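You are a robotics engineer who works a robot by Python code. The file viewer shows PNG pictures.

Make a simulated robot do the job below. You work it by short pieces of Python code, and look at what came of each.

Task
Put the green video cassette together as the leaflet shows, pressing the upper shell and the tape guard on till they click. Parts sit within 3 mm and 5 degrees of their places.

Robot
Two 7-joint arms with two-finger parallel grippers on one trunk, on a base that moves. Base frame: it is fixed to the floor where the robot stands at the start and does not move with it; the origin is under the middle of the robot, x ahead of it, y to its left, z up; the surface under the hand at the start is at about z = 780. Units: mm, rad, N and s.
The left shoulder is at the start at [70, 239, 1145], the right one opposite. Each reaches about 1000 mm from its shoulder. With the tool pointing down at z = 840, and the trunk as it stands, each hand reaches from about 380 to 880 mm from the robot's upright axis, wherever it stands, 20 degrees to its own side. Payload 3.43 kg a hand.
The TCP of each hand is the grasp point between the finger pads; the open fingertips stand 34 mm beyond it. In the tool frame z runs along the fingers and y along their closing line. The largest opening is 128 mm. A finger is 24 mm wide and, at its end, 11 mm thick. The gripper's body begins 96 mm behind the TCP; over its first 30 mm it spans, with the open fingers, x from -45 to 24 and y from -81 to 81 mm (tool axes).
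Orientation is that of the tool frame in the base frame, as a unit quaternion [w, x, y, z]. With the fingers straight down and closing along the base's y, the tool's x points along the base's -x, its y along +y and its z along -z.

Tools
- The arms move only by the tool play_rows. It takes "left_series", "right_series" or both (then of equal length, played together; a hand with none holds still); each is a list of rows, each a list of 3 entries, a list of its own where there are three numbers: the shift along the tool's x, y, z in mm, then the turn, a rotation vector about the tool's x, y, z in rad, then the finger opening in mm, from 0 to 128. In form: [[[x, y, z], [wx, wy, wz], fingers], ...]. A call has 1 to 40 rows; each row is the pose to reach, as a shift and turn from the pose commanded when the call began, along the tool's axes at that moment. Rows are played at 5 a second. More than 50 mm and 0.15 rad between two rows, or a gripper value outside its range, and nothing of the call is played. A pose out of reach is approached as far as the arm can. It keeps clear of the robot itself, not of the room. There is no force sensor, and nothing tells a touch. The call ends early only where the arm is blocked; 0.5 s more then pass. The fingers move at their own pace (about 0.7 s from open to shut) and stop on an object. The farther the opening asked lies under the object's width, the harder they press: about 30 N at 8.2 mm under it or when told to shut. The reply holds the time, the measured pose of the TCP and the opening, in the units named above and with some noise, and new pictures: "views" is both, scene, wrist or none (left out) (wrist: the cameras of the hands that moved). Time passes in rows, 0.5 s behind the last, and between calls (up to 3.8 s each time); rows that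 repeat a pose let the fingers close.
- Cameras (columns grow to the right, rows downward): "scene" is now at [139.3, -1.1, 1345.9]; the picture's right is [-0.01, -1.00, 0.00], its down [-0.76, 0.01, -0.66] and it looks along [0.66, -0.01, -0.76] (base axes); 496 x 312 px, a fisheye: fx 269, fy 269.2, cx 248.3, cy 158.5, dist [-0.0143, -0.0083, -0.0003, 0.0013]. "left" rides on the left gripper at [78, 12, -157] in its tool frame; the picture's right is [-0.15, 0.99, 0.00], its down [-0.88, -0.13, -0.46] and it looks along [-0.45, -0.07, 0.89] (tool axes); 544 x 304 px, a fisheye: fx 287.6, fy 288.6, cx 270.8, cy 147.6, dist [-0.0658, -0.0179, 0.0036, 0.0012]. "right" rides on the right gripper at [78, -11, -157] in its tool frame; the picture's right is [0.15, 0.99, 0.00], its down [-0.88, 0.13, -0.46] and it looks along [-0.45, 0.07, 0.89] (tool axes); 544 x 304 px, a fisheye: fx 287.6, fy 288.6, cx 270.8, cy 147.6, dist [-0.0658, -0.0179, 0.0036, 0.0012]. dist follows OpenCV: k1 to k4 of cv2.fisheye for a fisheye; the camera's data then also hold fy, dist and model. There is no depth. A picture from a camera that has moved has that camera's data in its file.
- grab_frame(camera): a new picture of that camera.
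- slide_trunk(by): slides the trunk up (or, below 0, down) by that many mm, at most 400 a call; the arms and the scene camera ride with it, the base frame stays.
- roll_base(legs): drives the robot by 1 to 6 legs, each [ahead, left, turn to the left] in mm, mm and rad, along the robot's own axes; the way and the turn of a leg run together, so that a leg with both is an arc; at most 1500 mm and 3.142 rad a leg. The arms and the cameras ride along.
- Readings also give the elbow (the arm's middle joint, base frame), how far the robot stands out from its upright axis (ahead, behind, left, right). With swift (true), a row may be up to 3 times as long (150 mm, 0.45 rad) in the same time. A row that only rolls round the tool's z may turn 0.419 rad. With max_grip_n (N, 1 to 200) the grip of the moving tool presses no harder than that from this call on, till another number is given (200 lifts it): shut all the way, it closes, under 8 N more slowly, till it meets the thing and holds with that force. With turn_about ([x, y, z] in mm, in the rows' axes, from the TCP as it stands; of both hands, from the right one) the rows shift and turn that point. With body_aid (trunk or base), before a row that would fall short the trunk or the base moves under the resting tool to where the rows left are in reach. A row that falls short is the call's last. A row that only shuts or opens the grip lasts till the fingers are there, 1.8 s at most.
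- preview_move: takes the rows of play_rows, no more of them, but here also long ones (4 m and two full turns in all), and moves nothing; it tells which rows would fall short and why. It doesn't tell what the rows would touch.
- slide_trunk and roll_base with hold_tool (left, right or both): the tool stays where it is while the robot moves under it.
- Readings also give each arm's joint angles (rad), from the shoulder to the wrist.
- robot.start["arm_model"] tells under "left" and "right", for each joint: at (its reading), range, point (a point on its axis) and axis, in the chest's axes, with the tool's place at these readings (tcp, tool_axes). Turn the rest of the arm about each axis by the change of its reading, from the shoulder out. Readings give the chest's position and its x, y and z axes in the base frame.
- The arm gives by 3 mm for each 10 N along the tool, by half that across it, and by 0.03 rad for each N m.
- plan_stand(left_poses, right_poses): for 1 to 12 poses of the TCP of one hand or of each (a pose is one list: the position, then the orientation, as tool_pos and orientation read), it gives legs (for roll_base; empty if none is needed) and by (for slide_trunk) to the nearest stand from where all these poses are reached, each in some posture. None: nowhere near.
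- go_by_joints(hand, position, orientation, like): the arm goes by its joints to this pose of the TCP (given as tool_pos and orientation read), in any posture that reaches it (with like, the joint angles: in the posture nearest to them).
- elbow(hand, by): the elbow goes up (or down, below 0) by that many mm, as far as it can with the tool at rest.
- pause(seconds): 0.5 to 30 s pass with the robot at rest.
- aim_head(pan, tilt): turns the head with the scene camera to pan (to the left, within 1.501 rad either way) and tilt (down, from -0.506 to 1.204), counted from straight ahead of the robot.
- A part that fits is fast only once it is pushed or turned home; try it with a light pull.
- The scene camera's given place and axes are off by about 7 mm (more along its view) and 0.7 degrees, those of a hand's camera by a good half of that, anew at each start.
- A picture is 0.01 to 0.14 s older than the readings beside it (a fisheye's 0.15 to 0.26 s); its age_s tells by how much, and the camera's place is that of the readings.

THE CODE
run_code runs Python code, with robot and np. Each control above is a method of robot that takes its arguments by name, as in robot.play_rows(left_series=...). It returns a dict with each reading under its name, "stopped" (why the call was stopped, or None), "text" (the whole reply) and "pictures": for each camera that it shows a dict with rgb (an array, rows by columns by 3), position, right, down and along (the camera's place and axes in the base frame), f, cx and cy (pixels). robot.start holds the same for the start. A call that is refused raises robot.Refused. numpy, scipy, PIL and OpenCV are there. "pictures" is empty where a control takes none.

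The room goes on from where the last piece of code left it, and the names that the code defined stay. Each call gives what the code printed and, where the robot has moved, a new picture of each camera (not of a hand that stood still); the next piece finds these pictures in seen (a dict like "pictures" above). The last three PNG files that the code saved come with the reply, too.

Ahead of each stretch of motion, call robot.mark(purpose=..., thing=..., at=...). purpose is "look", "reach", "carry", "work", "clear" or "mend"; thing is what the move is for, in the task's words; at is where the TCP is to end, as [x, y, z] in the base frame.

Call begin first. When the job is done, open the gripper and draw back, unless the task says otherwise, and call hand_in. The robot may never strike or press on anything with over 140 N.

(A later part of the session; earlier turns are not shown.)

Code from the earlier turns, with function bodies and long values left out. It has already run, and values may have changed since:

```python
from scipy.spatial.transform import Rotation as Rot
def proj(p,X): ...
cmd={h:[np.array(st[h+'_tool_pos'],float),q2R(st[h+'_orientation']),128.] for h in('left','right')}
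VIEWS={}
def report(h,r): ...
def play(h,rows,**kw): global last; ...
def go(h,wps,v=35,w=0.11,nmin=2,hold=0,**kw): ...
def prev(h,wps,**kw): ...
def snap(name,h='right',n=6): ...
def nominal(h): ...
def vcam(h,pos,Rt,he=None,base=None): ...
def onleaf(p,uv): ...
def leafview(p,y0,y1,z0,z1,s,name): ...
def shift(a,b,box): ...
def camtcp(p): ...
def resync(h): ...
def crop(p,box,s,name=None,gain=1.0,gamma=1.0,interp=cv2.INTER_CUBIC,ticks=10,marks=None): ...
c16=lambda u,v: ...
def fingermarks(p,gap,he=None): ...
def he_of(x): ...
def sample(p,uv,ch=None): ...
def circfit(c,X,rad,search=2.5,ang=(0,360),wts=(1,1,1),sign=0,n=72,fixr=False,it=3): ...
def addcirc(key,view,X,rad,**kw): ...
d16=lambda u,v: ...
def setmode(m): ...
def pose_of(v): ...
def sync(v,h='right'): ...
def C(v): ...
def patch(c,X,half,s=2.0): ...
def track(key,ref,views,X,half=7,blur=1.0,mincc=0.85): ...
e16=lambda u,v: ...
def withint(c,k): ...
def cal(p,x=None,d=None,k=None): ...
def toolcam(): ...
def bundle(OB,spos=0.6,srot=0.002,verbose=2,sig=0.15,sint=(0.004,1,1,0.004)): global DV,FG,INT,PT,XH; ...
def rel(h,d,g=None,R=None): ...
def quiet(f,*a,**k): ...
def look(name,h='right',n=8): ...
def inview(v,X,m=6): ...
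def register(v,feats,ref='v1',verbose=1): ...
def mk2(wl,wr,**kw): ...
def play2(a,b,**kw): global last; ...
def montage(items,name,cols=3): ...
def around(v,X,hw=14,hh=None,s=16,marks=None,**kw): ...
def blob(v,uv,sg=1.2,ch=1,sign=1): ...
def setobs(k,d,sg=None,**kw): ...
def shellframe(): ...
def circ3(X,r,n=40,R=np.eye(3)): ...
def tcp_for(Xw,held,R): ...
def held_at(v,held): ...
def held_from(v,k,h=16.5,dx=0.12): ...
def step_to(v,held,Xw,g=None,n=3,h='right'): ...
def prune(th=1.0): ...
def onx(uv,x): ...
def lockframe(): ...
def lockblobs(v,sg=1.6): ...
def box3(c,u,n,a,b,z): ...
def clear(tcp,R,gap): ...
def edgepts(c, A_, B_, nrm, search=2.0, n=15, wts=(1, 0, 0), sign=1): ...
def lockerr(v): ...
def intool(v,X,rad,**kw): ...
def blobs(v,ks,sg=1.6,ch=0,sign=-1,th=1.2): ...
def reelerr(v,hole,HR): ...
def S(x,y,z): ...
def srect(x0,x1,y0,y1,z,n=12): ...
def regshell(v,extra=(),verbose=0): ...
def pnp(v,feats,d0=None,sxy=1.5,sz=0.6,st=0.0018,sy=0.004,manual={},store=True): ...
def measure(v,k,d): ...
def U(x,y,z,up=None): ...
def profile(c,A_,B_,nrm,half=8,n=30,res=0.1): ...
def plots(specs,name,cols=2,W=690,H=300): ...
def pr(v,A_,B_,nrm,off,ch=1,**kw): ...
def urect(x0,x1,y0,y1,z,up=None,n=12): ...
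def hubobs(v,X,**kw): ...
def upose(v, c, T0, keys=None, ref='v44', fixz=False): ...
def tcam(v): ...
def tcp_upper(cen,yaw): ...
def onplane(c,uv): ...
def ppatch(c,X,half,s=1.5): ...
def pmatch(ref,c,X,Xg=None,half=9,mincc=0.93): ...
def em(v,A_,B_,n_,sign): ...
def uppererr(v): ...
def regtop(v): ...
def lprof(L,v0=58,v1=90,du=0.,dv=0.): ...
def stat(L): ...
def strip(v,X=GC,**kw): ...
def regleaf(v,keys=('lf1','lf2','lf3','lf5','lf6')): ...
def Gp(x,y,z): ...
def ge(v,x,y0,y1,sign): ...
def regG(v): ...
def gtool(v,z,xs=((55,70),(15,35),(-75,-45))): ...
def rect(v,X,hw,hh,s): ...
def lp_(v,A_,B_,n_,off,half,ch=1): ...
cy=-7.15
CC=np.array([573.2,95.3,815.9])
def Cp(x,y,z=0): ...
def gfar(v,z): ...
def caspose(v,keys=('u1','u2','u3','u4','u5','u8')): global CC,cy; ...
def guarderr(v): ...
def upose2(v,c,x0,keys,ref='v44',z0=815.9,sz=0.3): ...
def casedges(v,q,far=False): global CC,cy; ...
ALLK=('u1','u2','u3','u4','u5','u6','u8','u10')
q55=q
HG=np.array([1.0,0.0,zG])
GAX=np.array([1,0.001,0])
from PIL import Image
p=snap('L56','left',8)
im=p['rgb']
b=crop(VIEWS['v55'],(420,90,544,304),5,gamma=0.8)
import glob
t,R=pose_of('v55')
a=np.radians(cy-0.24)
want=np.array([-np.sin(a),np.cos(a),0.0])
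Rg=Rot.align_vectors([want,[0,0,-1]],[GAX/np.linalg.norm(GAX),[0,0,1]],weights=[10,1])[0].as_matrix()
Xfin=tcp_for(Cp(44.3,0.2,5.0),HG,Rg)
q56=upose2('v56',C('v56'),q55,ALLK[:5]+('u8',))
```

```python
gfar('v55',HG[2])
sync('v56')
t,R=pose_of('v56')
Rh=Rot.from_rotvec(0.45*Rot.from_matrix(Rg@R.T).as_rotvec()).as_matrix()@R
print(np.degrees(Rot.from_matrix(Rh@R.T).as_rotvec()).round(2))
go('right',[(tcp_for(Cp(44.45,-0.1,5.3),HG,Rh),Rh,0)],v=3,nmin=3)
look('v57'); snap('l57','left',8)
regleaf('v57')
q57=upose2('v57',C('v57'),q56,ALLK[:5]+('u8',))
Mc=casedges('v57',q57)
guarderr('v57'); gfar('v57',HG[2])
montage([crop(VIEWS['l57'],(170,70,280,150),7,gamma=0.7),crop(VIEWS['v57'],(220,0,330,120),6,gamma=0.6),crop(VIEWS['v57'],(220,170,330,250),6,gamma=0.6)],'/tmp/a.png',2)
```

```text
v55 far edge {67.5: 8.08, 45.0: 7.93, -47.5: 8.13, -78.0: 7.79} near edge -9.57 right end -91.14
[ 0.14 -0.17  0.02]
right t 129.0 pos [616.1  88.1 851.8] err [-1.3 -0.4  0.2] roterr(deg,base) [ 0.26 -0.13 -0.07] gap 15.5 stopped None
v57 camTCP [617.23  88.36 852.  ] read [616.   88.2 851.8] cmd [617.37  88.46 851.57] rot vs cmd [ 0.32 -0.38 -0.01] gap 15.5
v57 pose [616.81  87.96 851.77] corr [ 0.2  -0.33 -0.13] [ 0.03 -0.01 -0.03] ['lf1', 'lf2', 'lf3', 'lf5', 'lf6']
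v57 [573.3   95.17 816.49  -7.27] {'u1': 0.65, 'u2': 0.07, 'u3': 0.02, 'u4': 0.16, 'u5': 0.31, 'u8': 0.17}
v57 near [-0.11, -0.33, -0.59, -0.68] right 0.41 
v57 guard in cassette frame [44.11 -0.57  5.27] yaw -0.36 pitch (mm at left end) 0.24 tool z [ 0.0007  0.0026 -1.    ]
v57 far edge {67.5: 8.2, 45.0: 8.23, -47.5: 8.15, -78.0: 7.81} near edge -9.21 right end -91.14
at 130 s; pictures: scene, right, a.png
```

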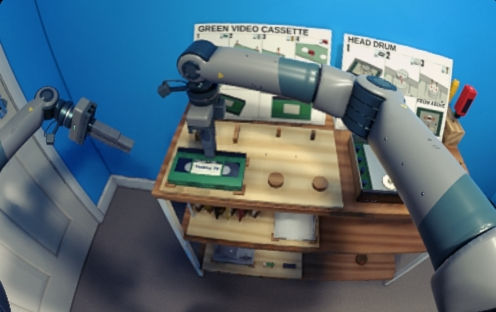

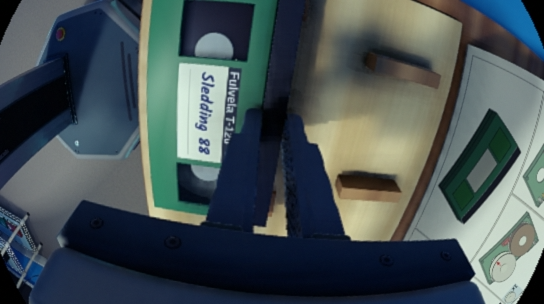

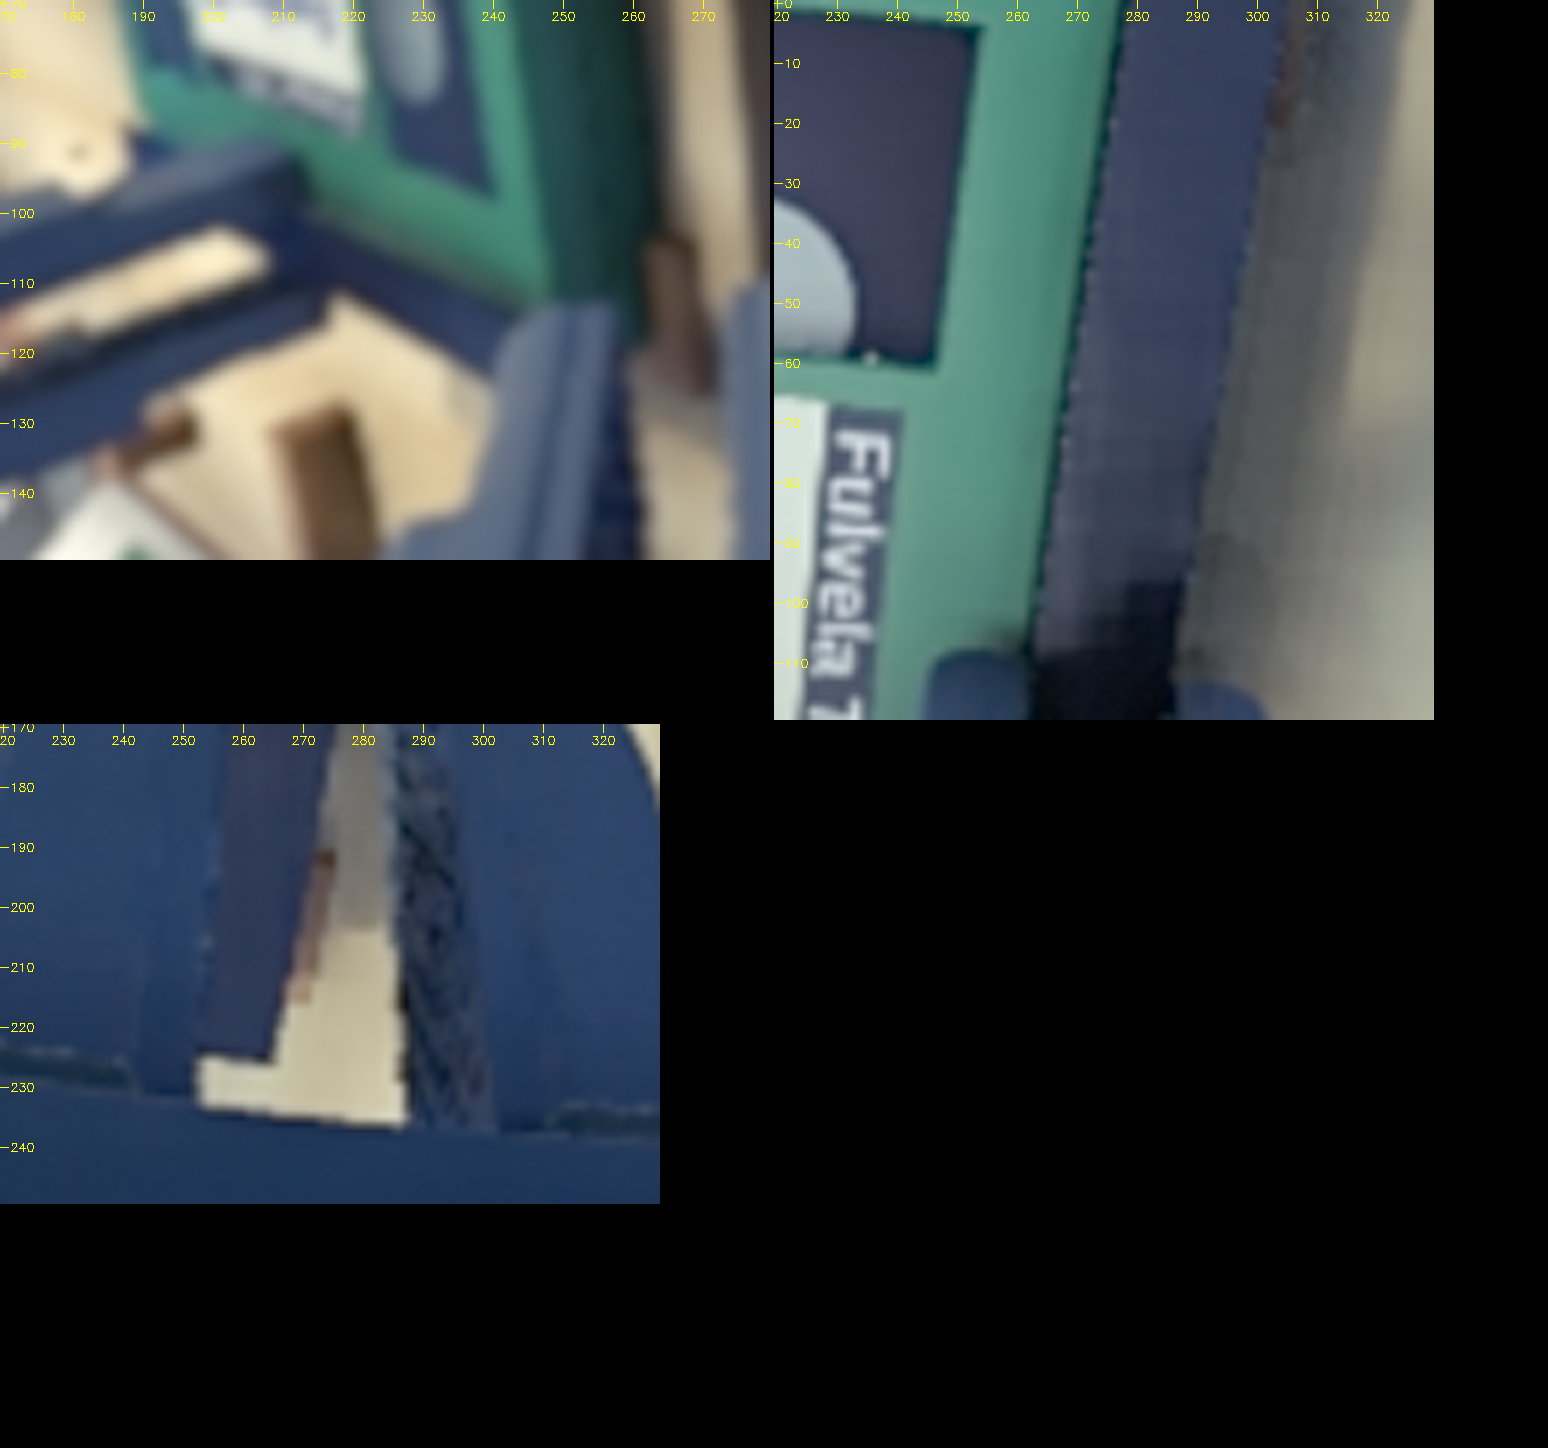

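```python
sync('v57')
go('right',[rel('right',[0,0,0],22)],nmin=1)
look('v58'); snap('l58','left',8)
regleaf('v58')
q58=upose2('v58',C('v58'),q57,ALLK[:5]+('u8',))
Mc=casedges('v58',q58)
guarderr('v58')
montage([crop(VIEWS['l58'],(170,70,280,150),7,gamma=0.7),crop(VIEWS['v58'],(220,0,330,120),6,gamma=0.6),crop(VIEWS['v58'],(220,170,330,250),6,gamma=0.6)],'/tmp/a.png',2)
```

```text
right t 130.1 pos [616.   88.2 851.7] err [-0.8  0.2 -0.1] roterr(deg,base) [-0.15  0.06  0.03] gap 21.7 stopped None
v58 camTCP [617.27  88.29 851.89] read [616.   88.2 851.8] cmd [616.81  87.96 851.77] rot vs cmd [-0.06 -0.06  0.03] gap 21.7
v58 pose [616.77  88.   851.57] corr [ 0.14 -0.25 -0.27] [ 0.03  0.01 -0.02] ['lf1', 'lf2', 'lf3', 'lf5', 'lf6']
v58 [573.26  95.24 816.39  -7.25] {'u1': 0.7, 'u2': 0.06, 'u3': 0.04, 'u4': 0.2, 'u5': 0.25, 'u8': 0.26}
v58 near [-0.03, -0.24, -0.46, -0.52] right 0.56 
v58 guard in cassette frame [44.1  -0.65  5.17] yaw -0.37 pitch (mm at left end) 0.13 tool z [ 0.0007  0.0014 -1.    ]
at 131 s; pictures: scene, right, a.png
```

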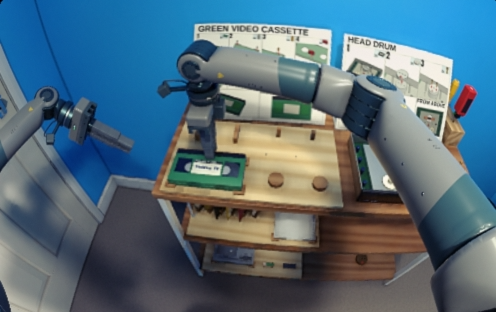

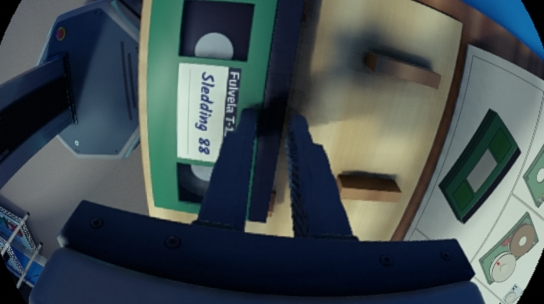

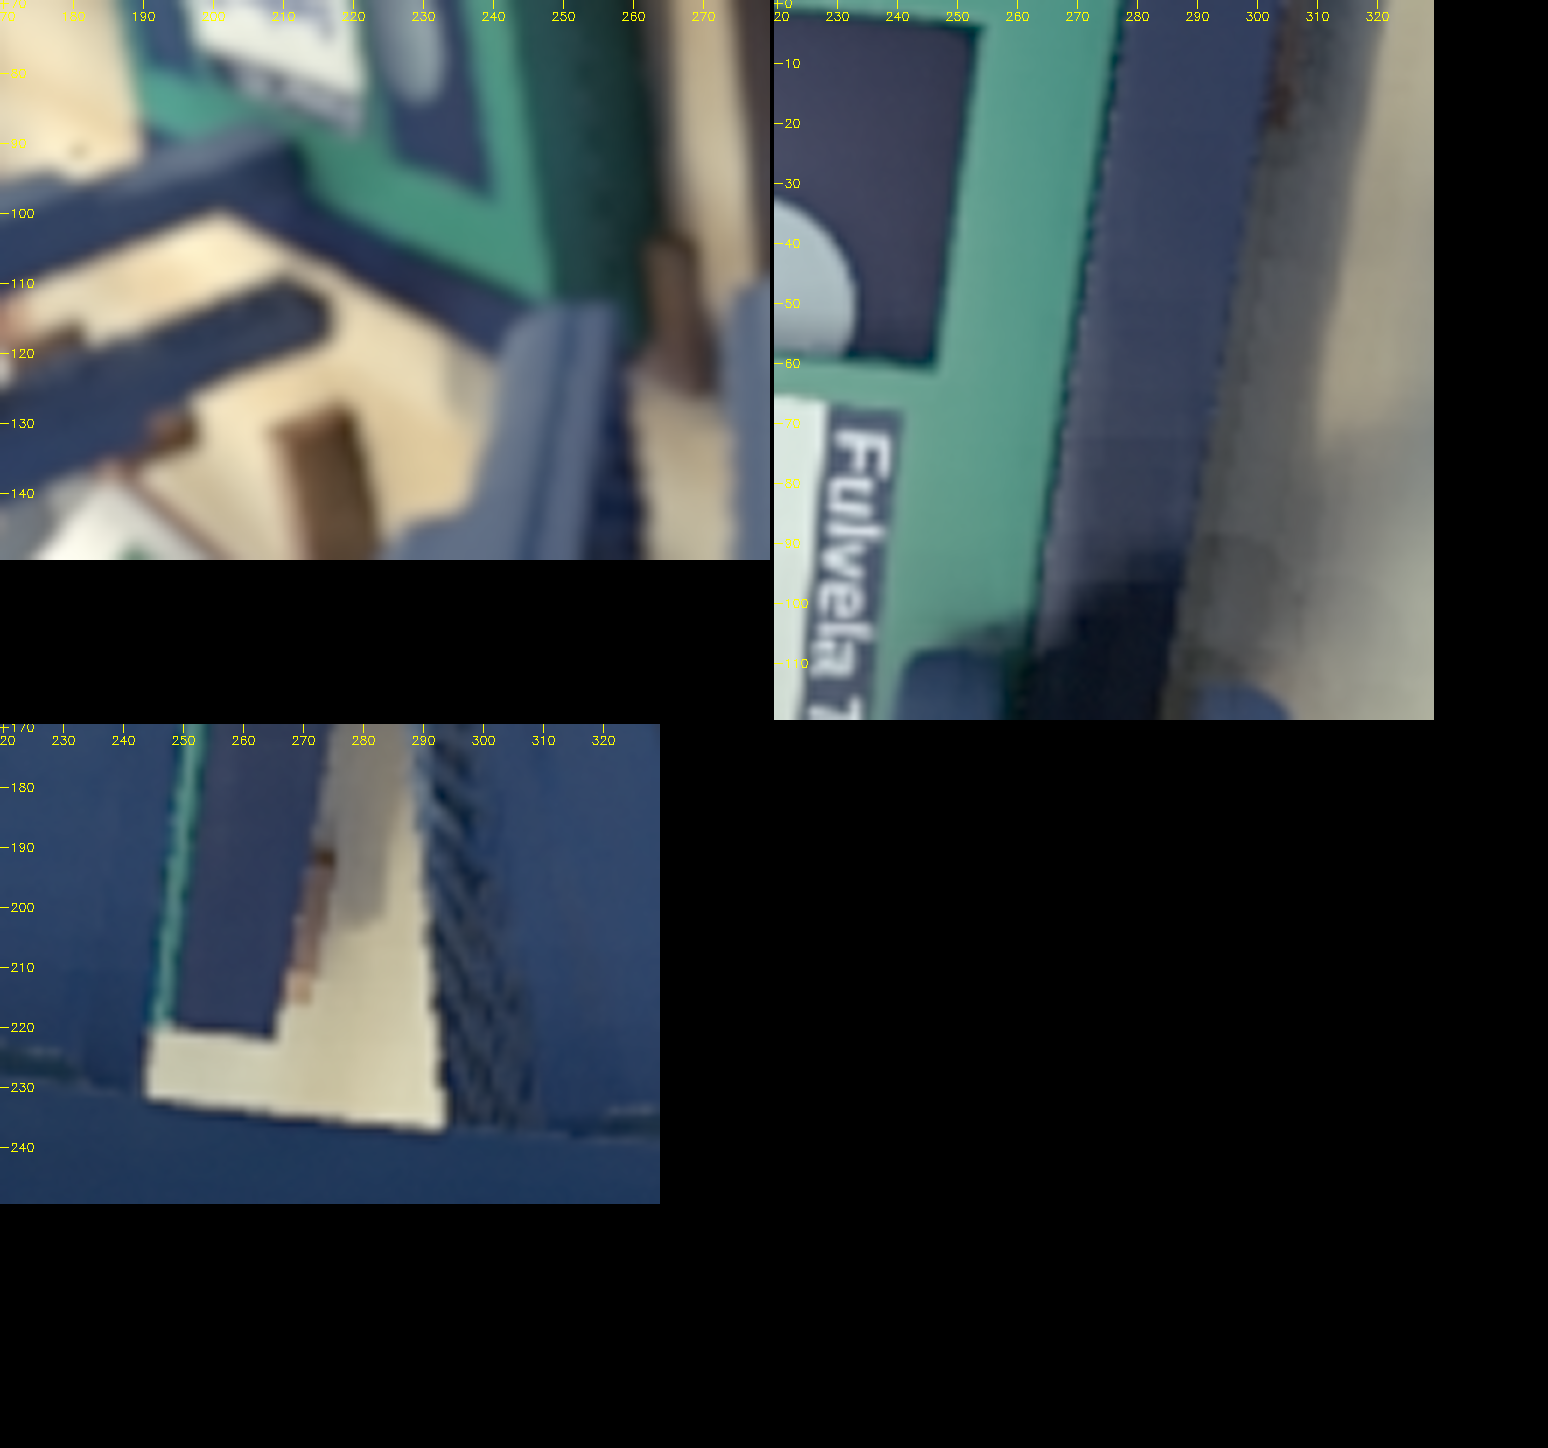

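```python
def gmeas(v,z=0.0,ys=(60,35,-45,-85)):
    c_=C(v); out={}
    far=[round(float(np.median(edgepts(c_,Cp(52.3,y0,z),Cp(52.3,y0+15,z),Mc[0],search=3,n=9,wts=(1,0,0),sign=1)))+52.3,2) for y0 in ys]
    near=[round(float(np.median(edgepts(c_,Cp(35.5,y0,z),Cp(35.5,y0+15,z),Mc[0],search=3,n=9,wts=(0,1,0),sign=-1)))+35.5,2) for y0 in ys]
    end=round(float(np.median(edgepts(c_,Cp(40,-92.5,z),Cp(49,-92.5,z),Mc[1],search=4,n=7,wts=(1,0,0),sign=-1)))-92.5,2)
    print(v,'z',z,'far',far,'near',near,'right end',end)
for z in (-1,0,1,2): gmeas('v58',z)
gmeas('v57',5.2)
```

```text
v58 z -1 far [53.03, 52.81, 52.01, 51.73] near [35.31, 35.19, 35.29, 35.42] right end -93.32
v58 z 0 far [52.91, 52.66, 51.99, 51.65] near [35.3, 35.2, 35.2, 35.48] right end -92.41
v58 z 1 far [52.81, 52.59, 51.75, 51.6] near [35.29, 35.22, 35.25, 35.49] right end -91.51
v58 z 2 far [52.71, 52.39, 51.63, 51.49] near [35.28, 35.22, 35.26, 35.51] right end -90.6
v57 z 5.2 far [52.76, 52.62, 51.98, 51.67] near [35.26, 35.14, 37.4, 33.23] right end -92.53
at 131 s; pictures: none, as the robot has not moved
```

```python
sync('v58')
Rp=cmd['right'][1].copy()
TIP=np.array([0,0,34.0])
Xp=tcp_for(Cp(46.6,0,0),TIP,Rp)
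robot.mark(purpose='work',thing='press the tape guard on till it clicks',at=Xp.round(1).tolist())
go('right',[(tcp_for(Cp(45.0,-0.6,2.6),TIP,Rp),Rp,16),(tcp_for(Cp(46.6,-0.4,2.2),TIP,Rp),Rp,0)],v=2,nmin=3,max_grip_n=30)
look('v59'); snap('l59','left',8)
regleaf('v59')
q59=upose2('v59',C('v59'),q58,ALLK[:5]+('u8',))
Mc=casedges('v59',q59)
t,R=pose_of('v59'); print('tip',(Mc@(t+R@TIP-CC)).round(2),(Mc@R[:,2]).round(4))
gmeas('v59',0,(60,35))
montage([crop(VIEWS['l59'],(170,70,280,150),7,gamma=0.7),crop(VIEWS['v59'],(220,0,330,130),6,gamma=0.6)],'/tmp/a.png',2)
```

```text
right t 131.6 pos [618.7  90.5 852.4] err [-0.7  1.6 -0.2] roterr(deg,base) [-0.13  0.46 -0.14] gap 0.0 stopped None
v59 camTCP [620.6   88.46 853.05] read [619.9  89.9 852.6] cmd [619.41  88.92 852.59] rot vs cmd [-0.04 -0.03  0.04] gap 0.0
v59 pose [620.34  89.67 852.58] corr [ 0.09  0.49 -0.25] [0.02 0.02 0.07] ['lf1', 'lf2', 'lf3', 'lf5', 'lf6']
v59 [573.17  95.13 816.25  -7.23] {'u1': 0.6, 'u2': 0.27, 'u3': 0.14, 'u4': 0.04, 'u5': 0.01, 'u8': 0.34}
v59 near [-0.08, -0.23, -0.38, -0.56] right 0.22 
tip [47.42  0.51  2.33] [-0.0018 -0.0002 -1.    ]
v59 z 0 far [53.28, 53.15] near [35.5, 35.38] right end -92.0
at 132 s; pictures: scene, right, a.png
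```

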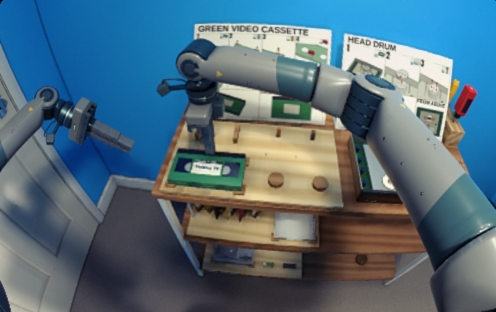

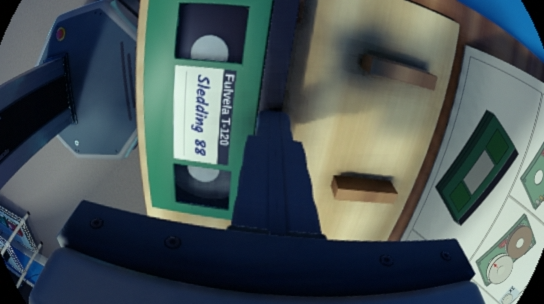

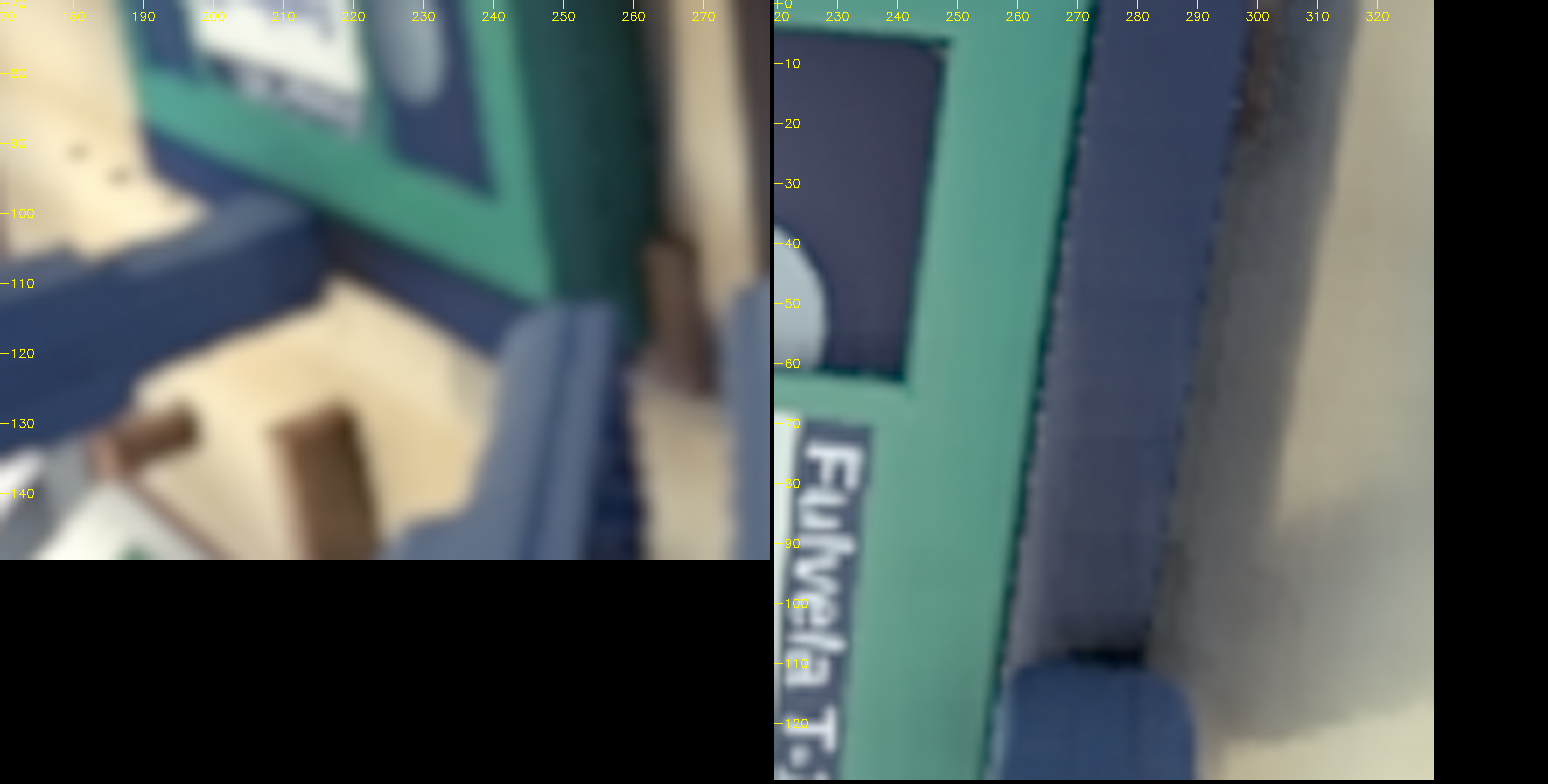

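```python
sync('v59')
Rt_=cmd['right'][1].copy()
d=Mc.T@np.array([-0.8,-0.3,0])
rows=[[(Rt_.T@np.array([d[0]*min(1,(i+1)/2),d[1]*min(1,(i+1)/2),z])).tolist(),[0,0,0],0] for i,z in enumerate([-1.2,-2.6,-4.5,-6.8,-9.0,-11.0,-12.5,-13.2])]
play('right',rows)
look('v60'); snap('l60','left',8)
regleaf('v60')
q60=upose2('v60',C('v60'),q59,ALLK[:5]+('u8',))
Mc=casedges('v60',q60)
t,R=pose_of('v60'); print('tip',(Mc@(t+R@TIP-CC)).round(2),(Mc@R[:,2]).round(4),'cmd',cmd['right'][0].round(2))
gmeas('v60',0,(60,35))
montage([crop(VIEWS['l60'],(170,70,280,150),7,gamma=0.7),crop(VIEWS['v60'],(220,0,330,130),6,gamma=0.6)],'/tmp/a.png',2)
```

```text
right t 134.0 pos [619.6  89.9 850.9] err [ 0.1  0.4 11.5] roterr(deg,base) [-0.01 -0.26  0.  ] gap 0.0 stopped None
v60 camTCP [618.48  88.09 850.1 ] read [619.5  89.9 850.7] cmd [619.51  89.48 839.38] rot vs cmd [ 0.23 -0.46  0.04] gap 0.0
v60 pose [619.18  89.17 850.63] corr [0.19 0.17 0.23] [-0.01 -0.03  0.03] ['lf1', 'lf2', 'lf3', 'lf5', 'lf6']
v60 [573.24  95.06 816.21  -7.32] {'u1': 0.72, 'u2': 0.16, 'u3': 0.11, 'u4': 0.09, 'u5': 0.1, 'u8': 0.24}
v60 near [-0.14, -0.3, -0.39, -0.46] right 0.32 
tip [46.48  0.14  0.42] [ 0.0047  0.0037 -1.    ] cmd [619.51  89.48 839.38]
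v60 z 0 far [52.52, 52.68] near [35.26, 35.2] right end -95.84
at 135 s; pictures: scene, a.png
```

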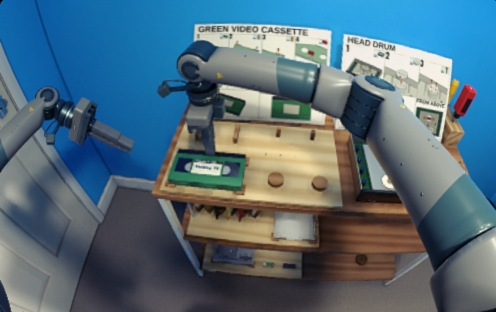

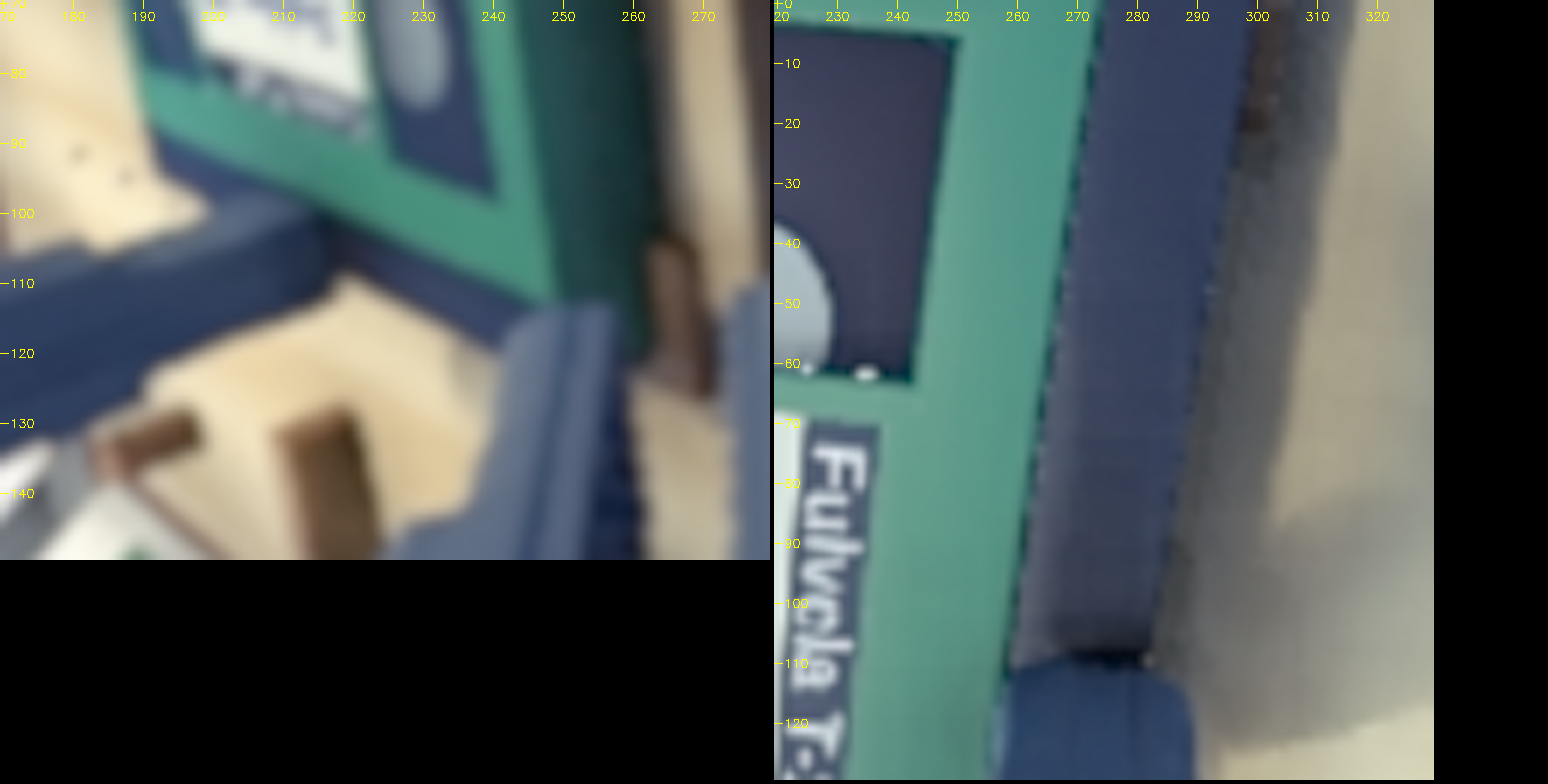

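```python
def gline(v,q,ys=(18,28,38,48,58,68,78)):
    global Mc
    import io,contextlib
    with contextlib.redirect_stdout(io.StringIO()): Mc=casedges(v,q)
    c_=C(v); F=[];N_=[]
    for y0 in ys:
        F.append(np.mean(np.sort(edgepts(c_,Cp(52.3,y0-5,0),Cp(52.3,y0+5,0),Mc[0],search=2.5,n=15,wts=(1,0,0),sign=1))[2:-2])+52.3)
        N_.append(np.mean(np.sort(edgepts(c_,Cp(35.5,y0-5,0),Cp(35.5,y0+5,0),Mc[0],search=2.5,n=15,wts=(0,1,0),sign=-1))[2:-2])+35.5)
    F=np.array(F);N_=np.array(N_); print(v,'far',F.round(2),'riser',N_.round(2),'diff',(F-N_).round(2))
for v,q in (('v58',q58),('v59',q59),('v60',q60)): gline(v,q)
ims=[]
for v,q in (('v58',q58),('v59',q59),('v60',q60)):
    import io,contextlib
    with contextlib.redirect_stdout(io.StringIO()): Mc=casedges(v,q)
    xs=np.arange(25,65,0.125); ys=np.arange(95,5,-0.125); Xg,Yg=np.meshgrid(xs,ys)
    Pw=CC+np.stack([Xg,Yg,0*Xg],-1)@Mc
    I=sample(C(v),proj(C(v),Pw)); ims.append((255*np.clip(I/255,0,1)**0.6).astype(np.uint8))
montage(ims,'/tmp/a.png',3)
```

```text
v58 far [52.13 52.4  52.51 52.63 52.59 52.93 53.56] riser [35.04 35.08 35.2  35.15 35.33 35.28 35.42] diff [17.08 17.32 17.31 17.48 17.26 17.65 18.15]
v59 far [52.94 53.14 53.   53.11 53.06 53.14 53.94] riser [35.24 35.35 35.29 35.46 35.43 35.52 35.57] diff [17.69 17.79 17.71 17.66 17.63 17.62 18.37]
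v60 far [52.05 52.49 52.36 52.64 52.11 52.56 53.08] riser [35.03 35.18 35.16 35.17 35.24 35.26 35.36] diff [17.02 17.31 17.21 17.48 16.87 17.3  17.72]
at 135 s; pictures: a.png
```

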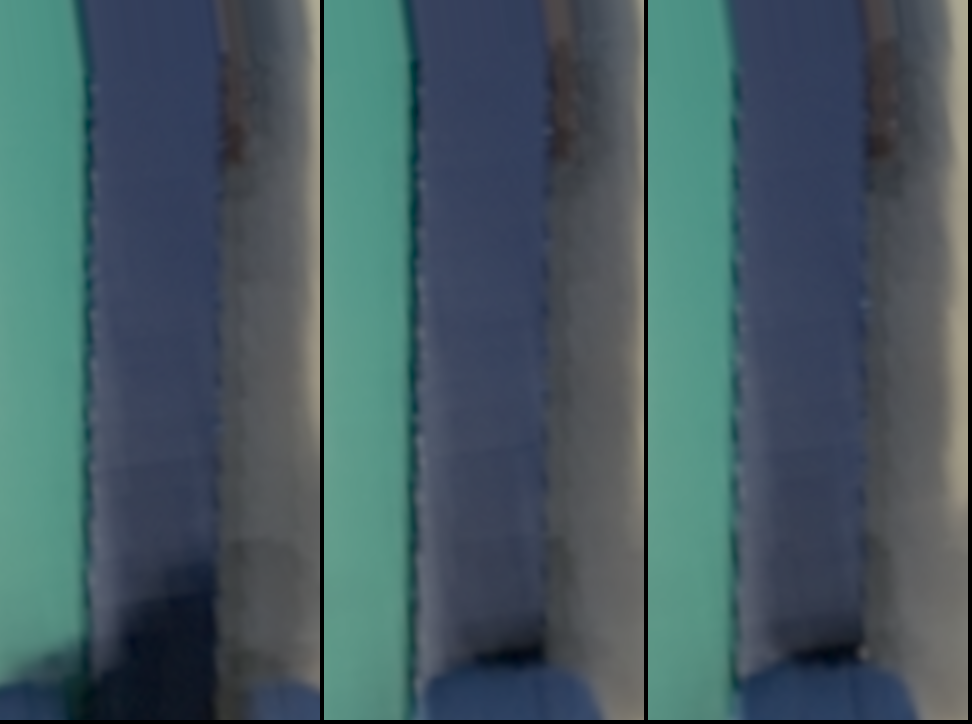

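```python
Rt_=cmd['right'][1].copy()
ex=Mc[0]
robot.mark(purpose='work',thing='light pull on the tape guard',at=(pose_of('v60')[0]+2.5*ex).round(1).tolist())
rows=[[(Rt_.T@(ex*dx+np.array([0,0,z]))).tolist(),[0,0,0],0] for dx,z in [(0,2.5),(0,6.0),(0,8.6),(0.2,9.6),(1.0,9.6),(1.9,9.6),(2.6,9.6)]]
play('right',rows)
look('v61'); snap('l61','left',8)
regleaf('v61')
q61=upose2('v61',C('v61'),q60,ALLK[:5]+('u8',))
Mc=casedges('v61',q61)
t,R=pose_of('v61'); print('tip',(Mc@(t+R@TIP-CC)).round(2),(Mc@R[:,2]).round(4),'cmd',cmd['right'][0].round(2))
gline('v61',q61)
def rect(v,q,xr=(25,65),yr=(95,5),res=0.125,gamma=0.6):
    global Mc
    with contextlib.redirect_stdout(io.StringIO()): Mc=casedges(v,q)
    xs=np.arange(xr[0],xr[1],res); ys=np.arange(yr[0],yr[1],-res); Xg,Yg=np.meshgrid(xs,ys)
    Pw=CC+np.stack([Xg,Yg,0*Xg],-1)@Mc
    I=sample(C(v),proj(C(v),Pw)); return (255*np.clip(I/255,0,1)**gamma).astype(np.uint8)
montage([rect('v60',q60),rect('v61',q61)],'/tmp/a.png',2)
montage([crop(VIEWS['l60'],(170,20,280,150),6,gamma=0.7),crop(VIEWS['l61'],(170,20,280,150),6,gamma=0.7)],'/tmp/b.png',2)
```

```text
right t 136.0 pos [619.5  90.8 850.9] err [-2.6  1.7  1.9] roterr(deg,base) [0.02 0.22 0.  ] gap 0.0 stopped None
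v61 camTCP [621.22  88.73 852.11] read [619.8  90.7 850.9] cmd [622.09  89.15 848.98] rot vs cmd [0.2  0.14 0.1 ] gap 0.0
v61 pose [620.36  89.23 851.28] corr [-0.15 -0.49 -0.23] [ 0.02  0.02 -0.05] ['lf1', 'lf2', 'lf3', 'lf5', 'lf6']
v61 [573.84  95.16 816.61  -7.29] {'u1': 0.65, 'u2': 0.02, 'u3': 0.1, 'u4': 0.09, 'u5': 0.08, 'u8': 0.19}
v61 near [-0.07, -0.19, -0.27, -0.7] right 0.36 
tip [46.7   0.07  0.67] [-0.0055  0.0016 -1.    ] cmd [622.09  89.15 848.98]
v61 far [52.26 52.7  52.2  52.69 52.84 52.64 53.05] riser [35.05 35.12 35.18 35.19 35.31 35.27 35.41] diff [17.2  17.59 17.03 17.51 17.53 17.37 17.64]
at 137 s; pictures: scene, a.png, b.png
```

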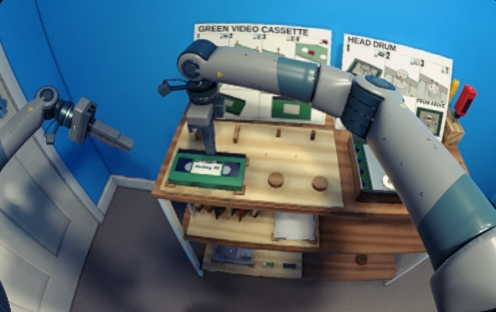

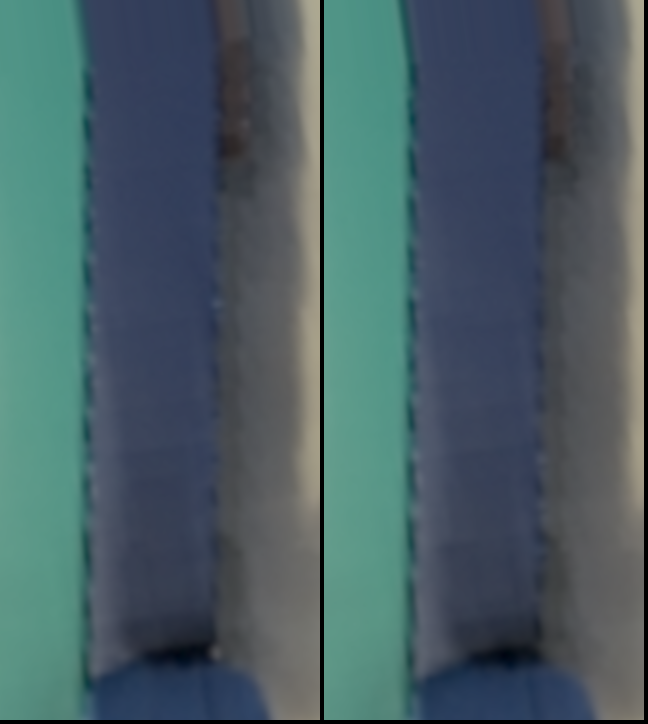

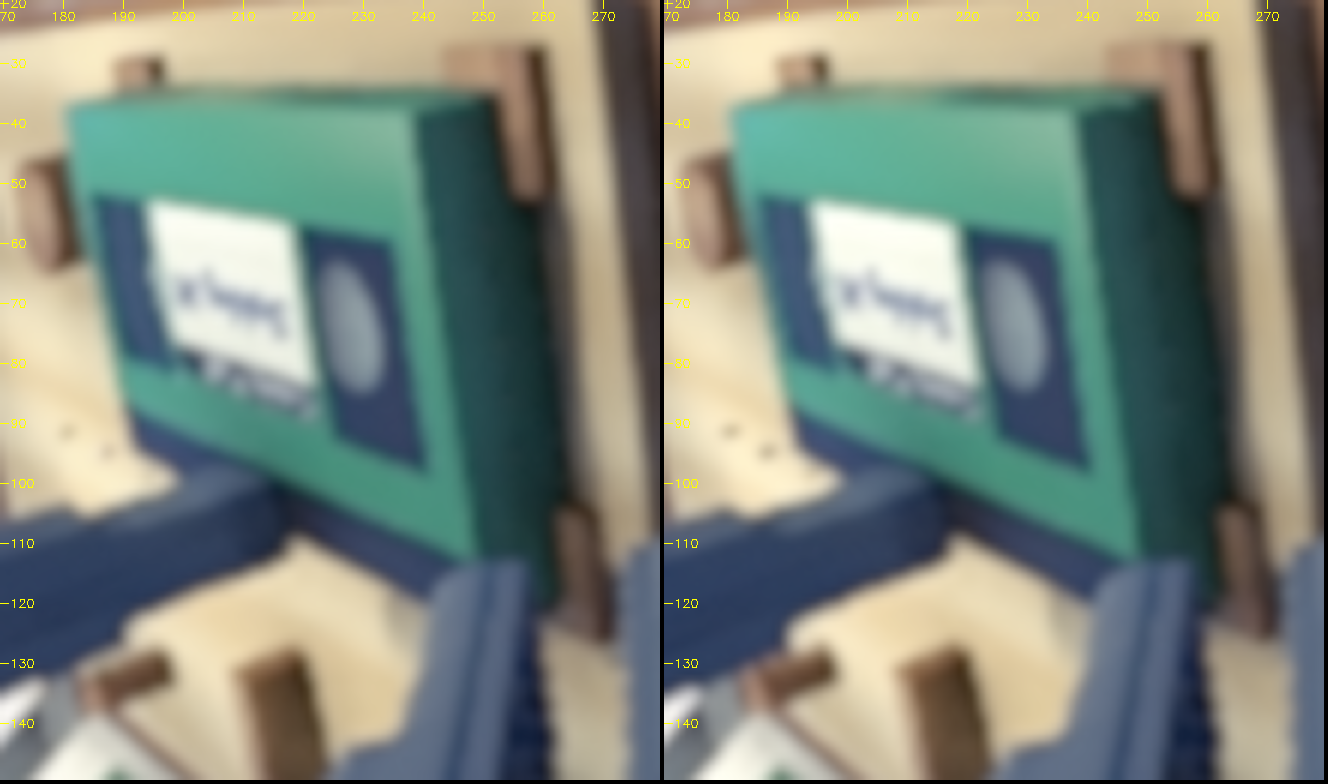

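```python
Rt_=cmd['right'][1].copy(); p0=cmd['right'][0].copy()
ex=Mc[0]
end=p0+np.array([0,0,125.0])-1.5*ex
robot.mark(purpose='clear',thing='tape guard',at=end.round(1).tolist())
seq=[(-1.2,1.5,0),(-1.5,6,0),(-1.5,17,12),(-1.5,38,35),(-1.5,66,58),(-1.5,94,75),(-1.5,115,80),(-1.5,125,80)]
rows=[[(Rt_.T@(ex*dx+np.array([0,0,z]))).tolist(),[0,0,0],g] for dx,z,g in seq]
play('right',rows)
look('v62'); snap('l62','left',8); snap('s62','scene',8)
im=VIEWS['v62']['rgb']; Image.fromarray(np.clip(im,0,255).astype(np.uint8)).resize((1632,912),Image.LANCZOS).save('/tmp/a.png')
montage([crop(VIEWS['l58'],(170,20,280,150),6,gamma=0.7),crop(VIEWS['l62'],(170,20,280,150),6,gamma=0.7)],'/tmp/b.png',2)
crop(VIEWS['s62'],(150,110,290,215),9,name='/tmp/c.png',gamma=0.8)
```

```text
right t 138.6 pos [619.4  91.3 974.6] err [-1.2  2.   0.6] roterr(deg,base) [-0.25 -0.17  0.  ] gap 79.7 stopped None
v62 camTCP [619.08  90.95 974.76] read [619.4  91.3 974.6] cmd [620.6   89.34 973.98] rot vs cmd [-0.04 -0.31 -0.03] gap 79.7
at 139 s; pictures: scene, right, a.png, b.png, c.png
```

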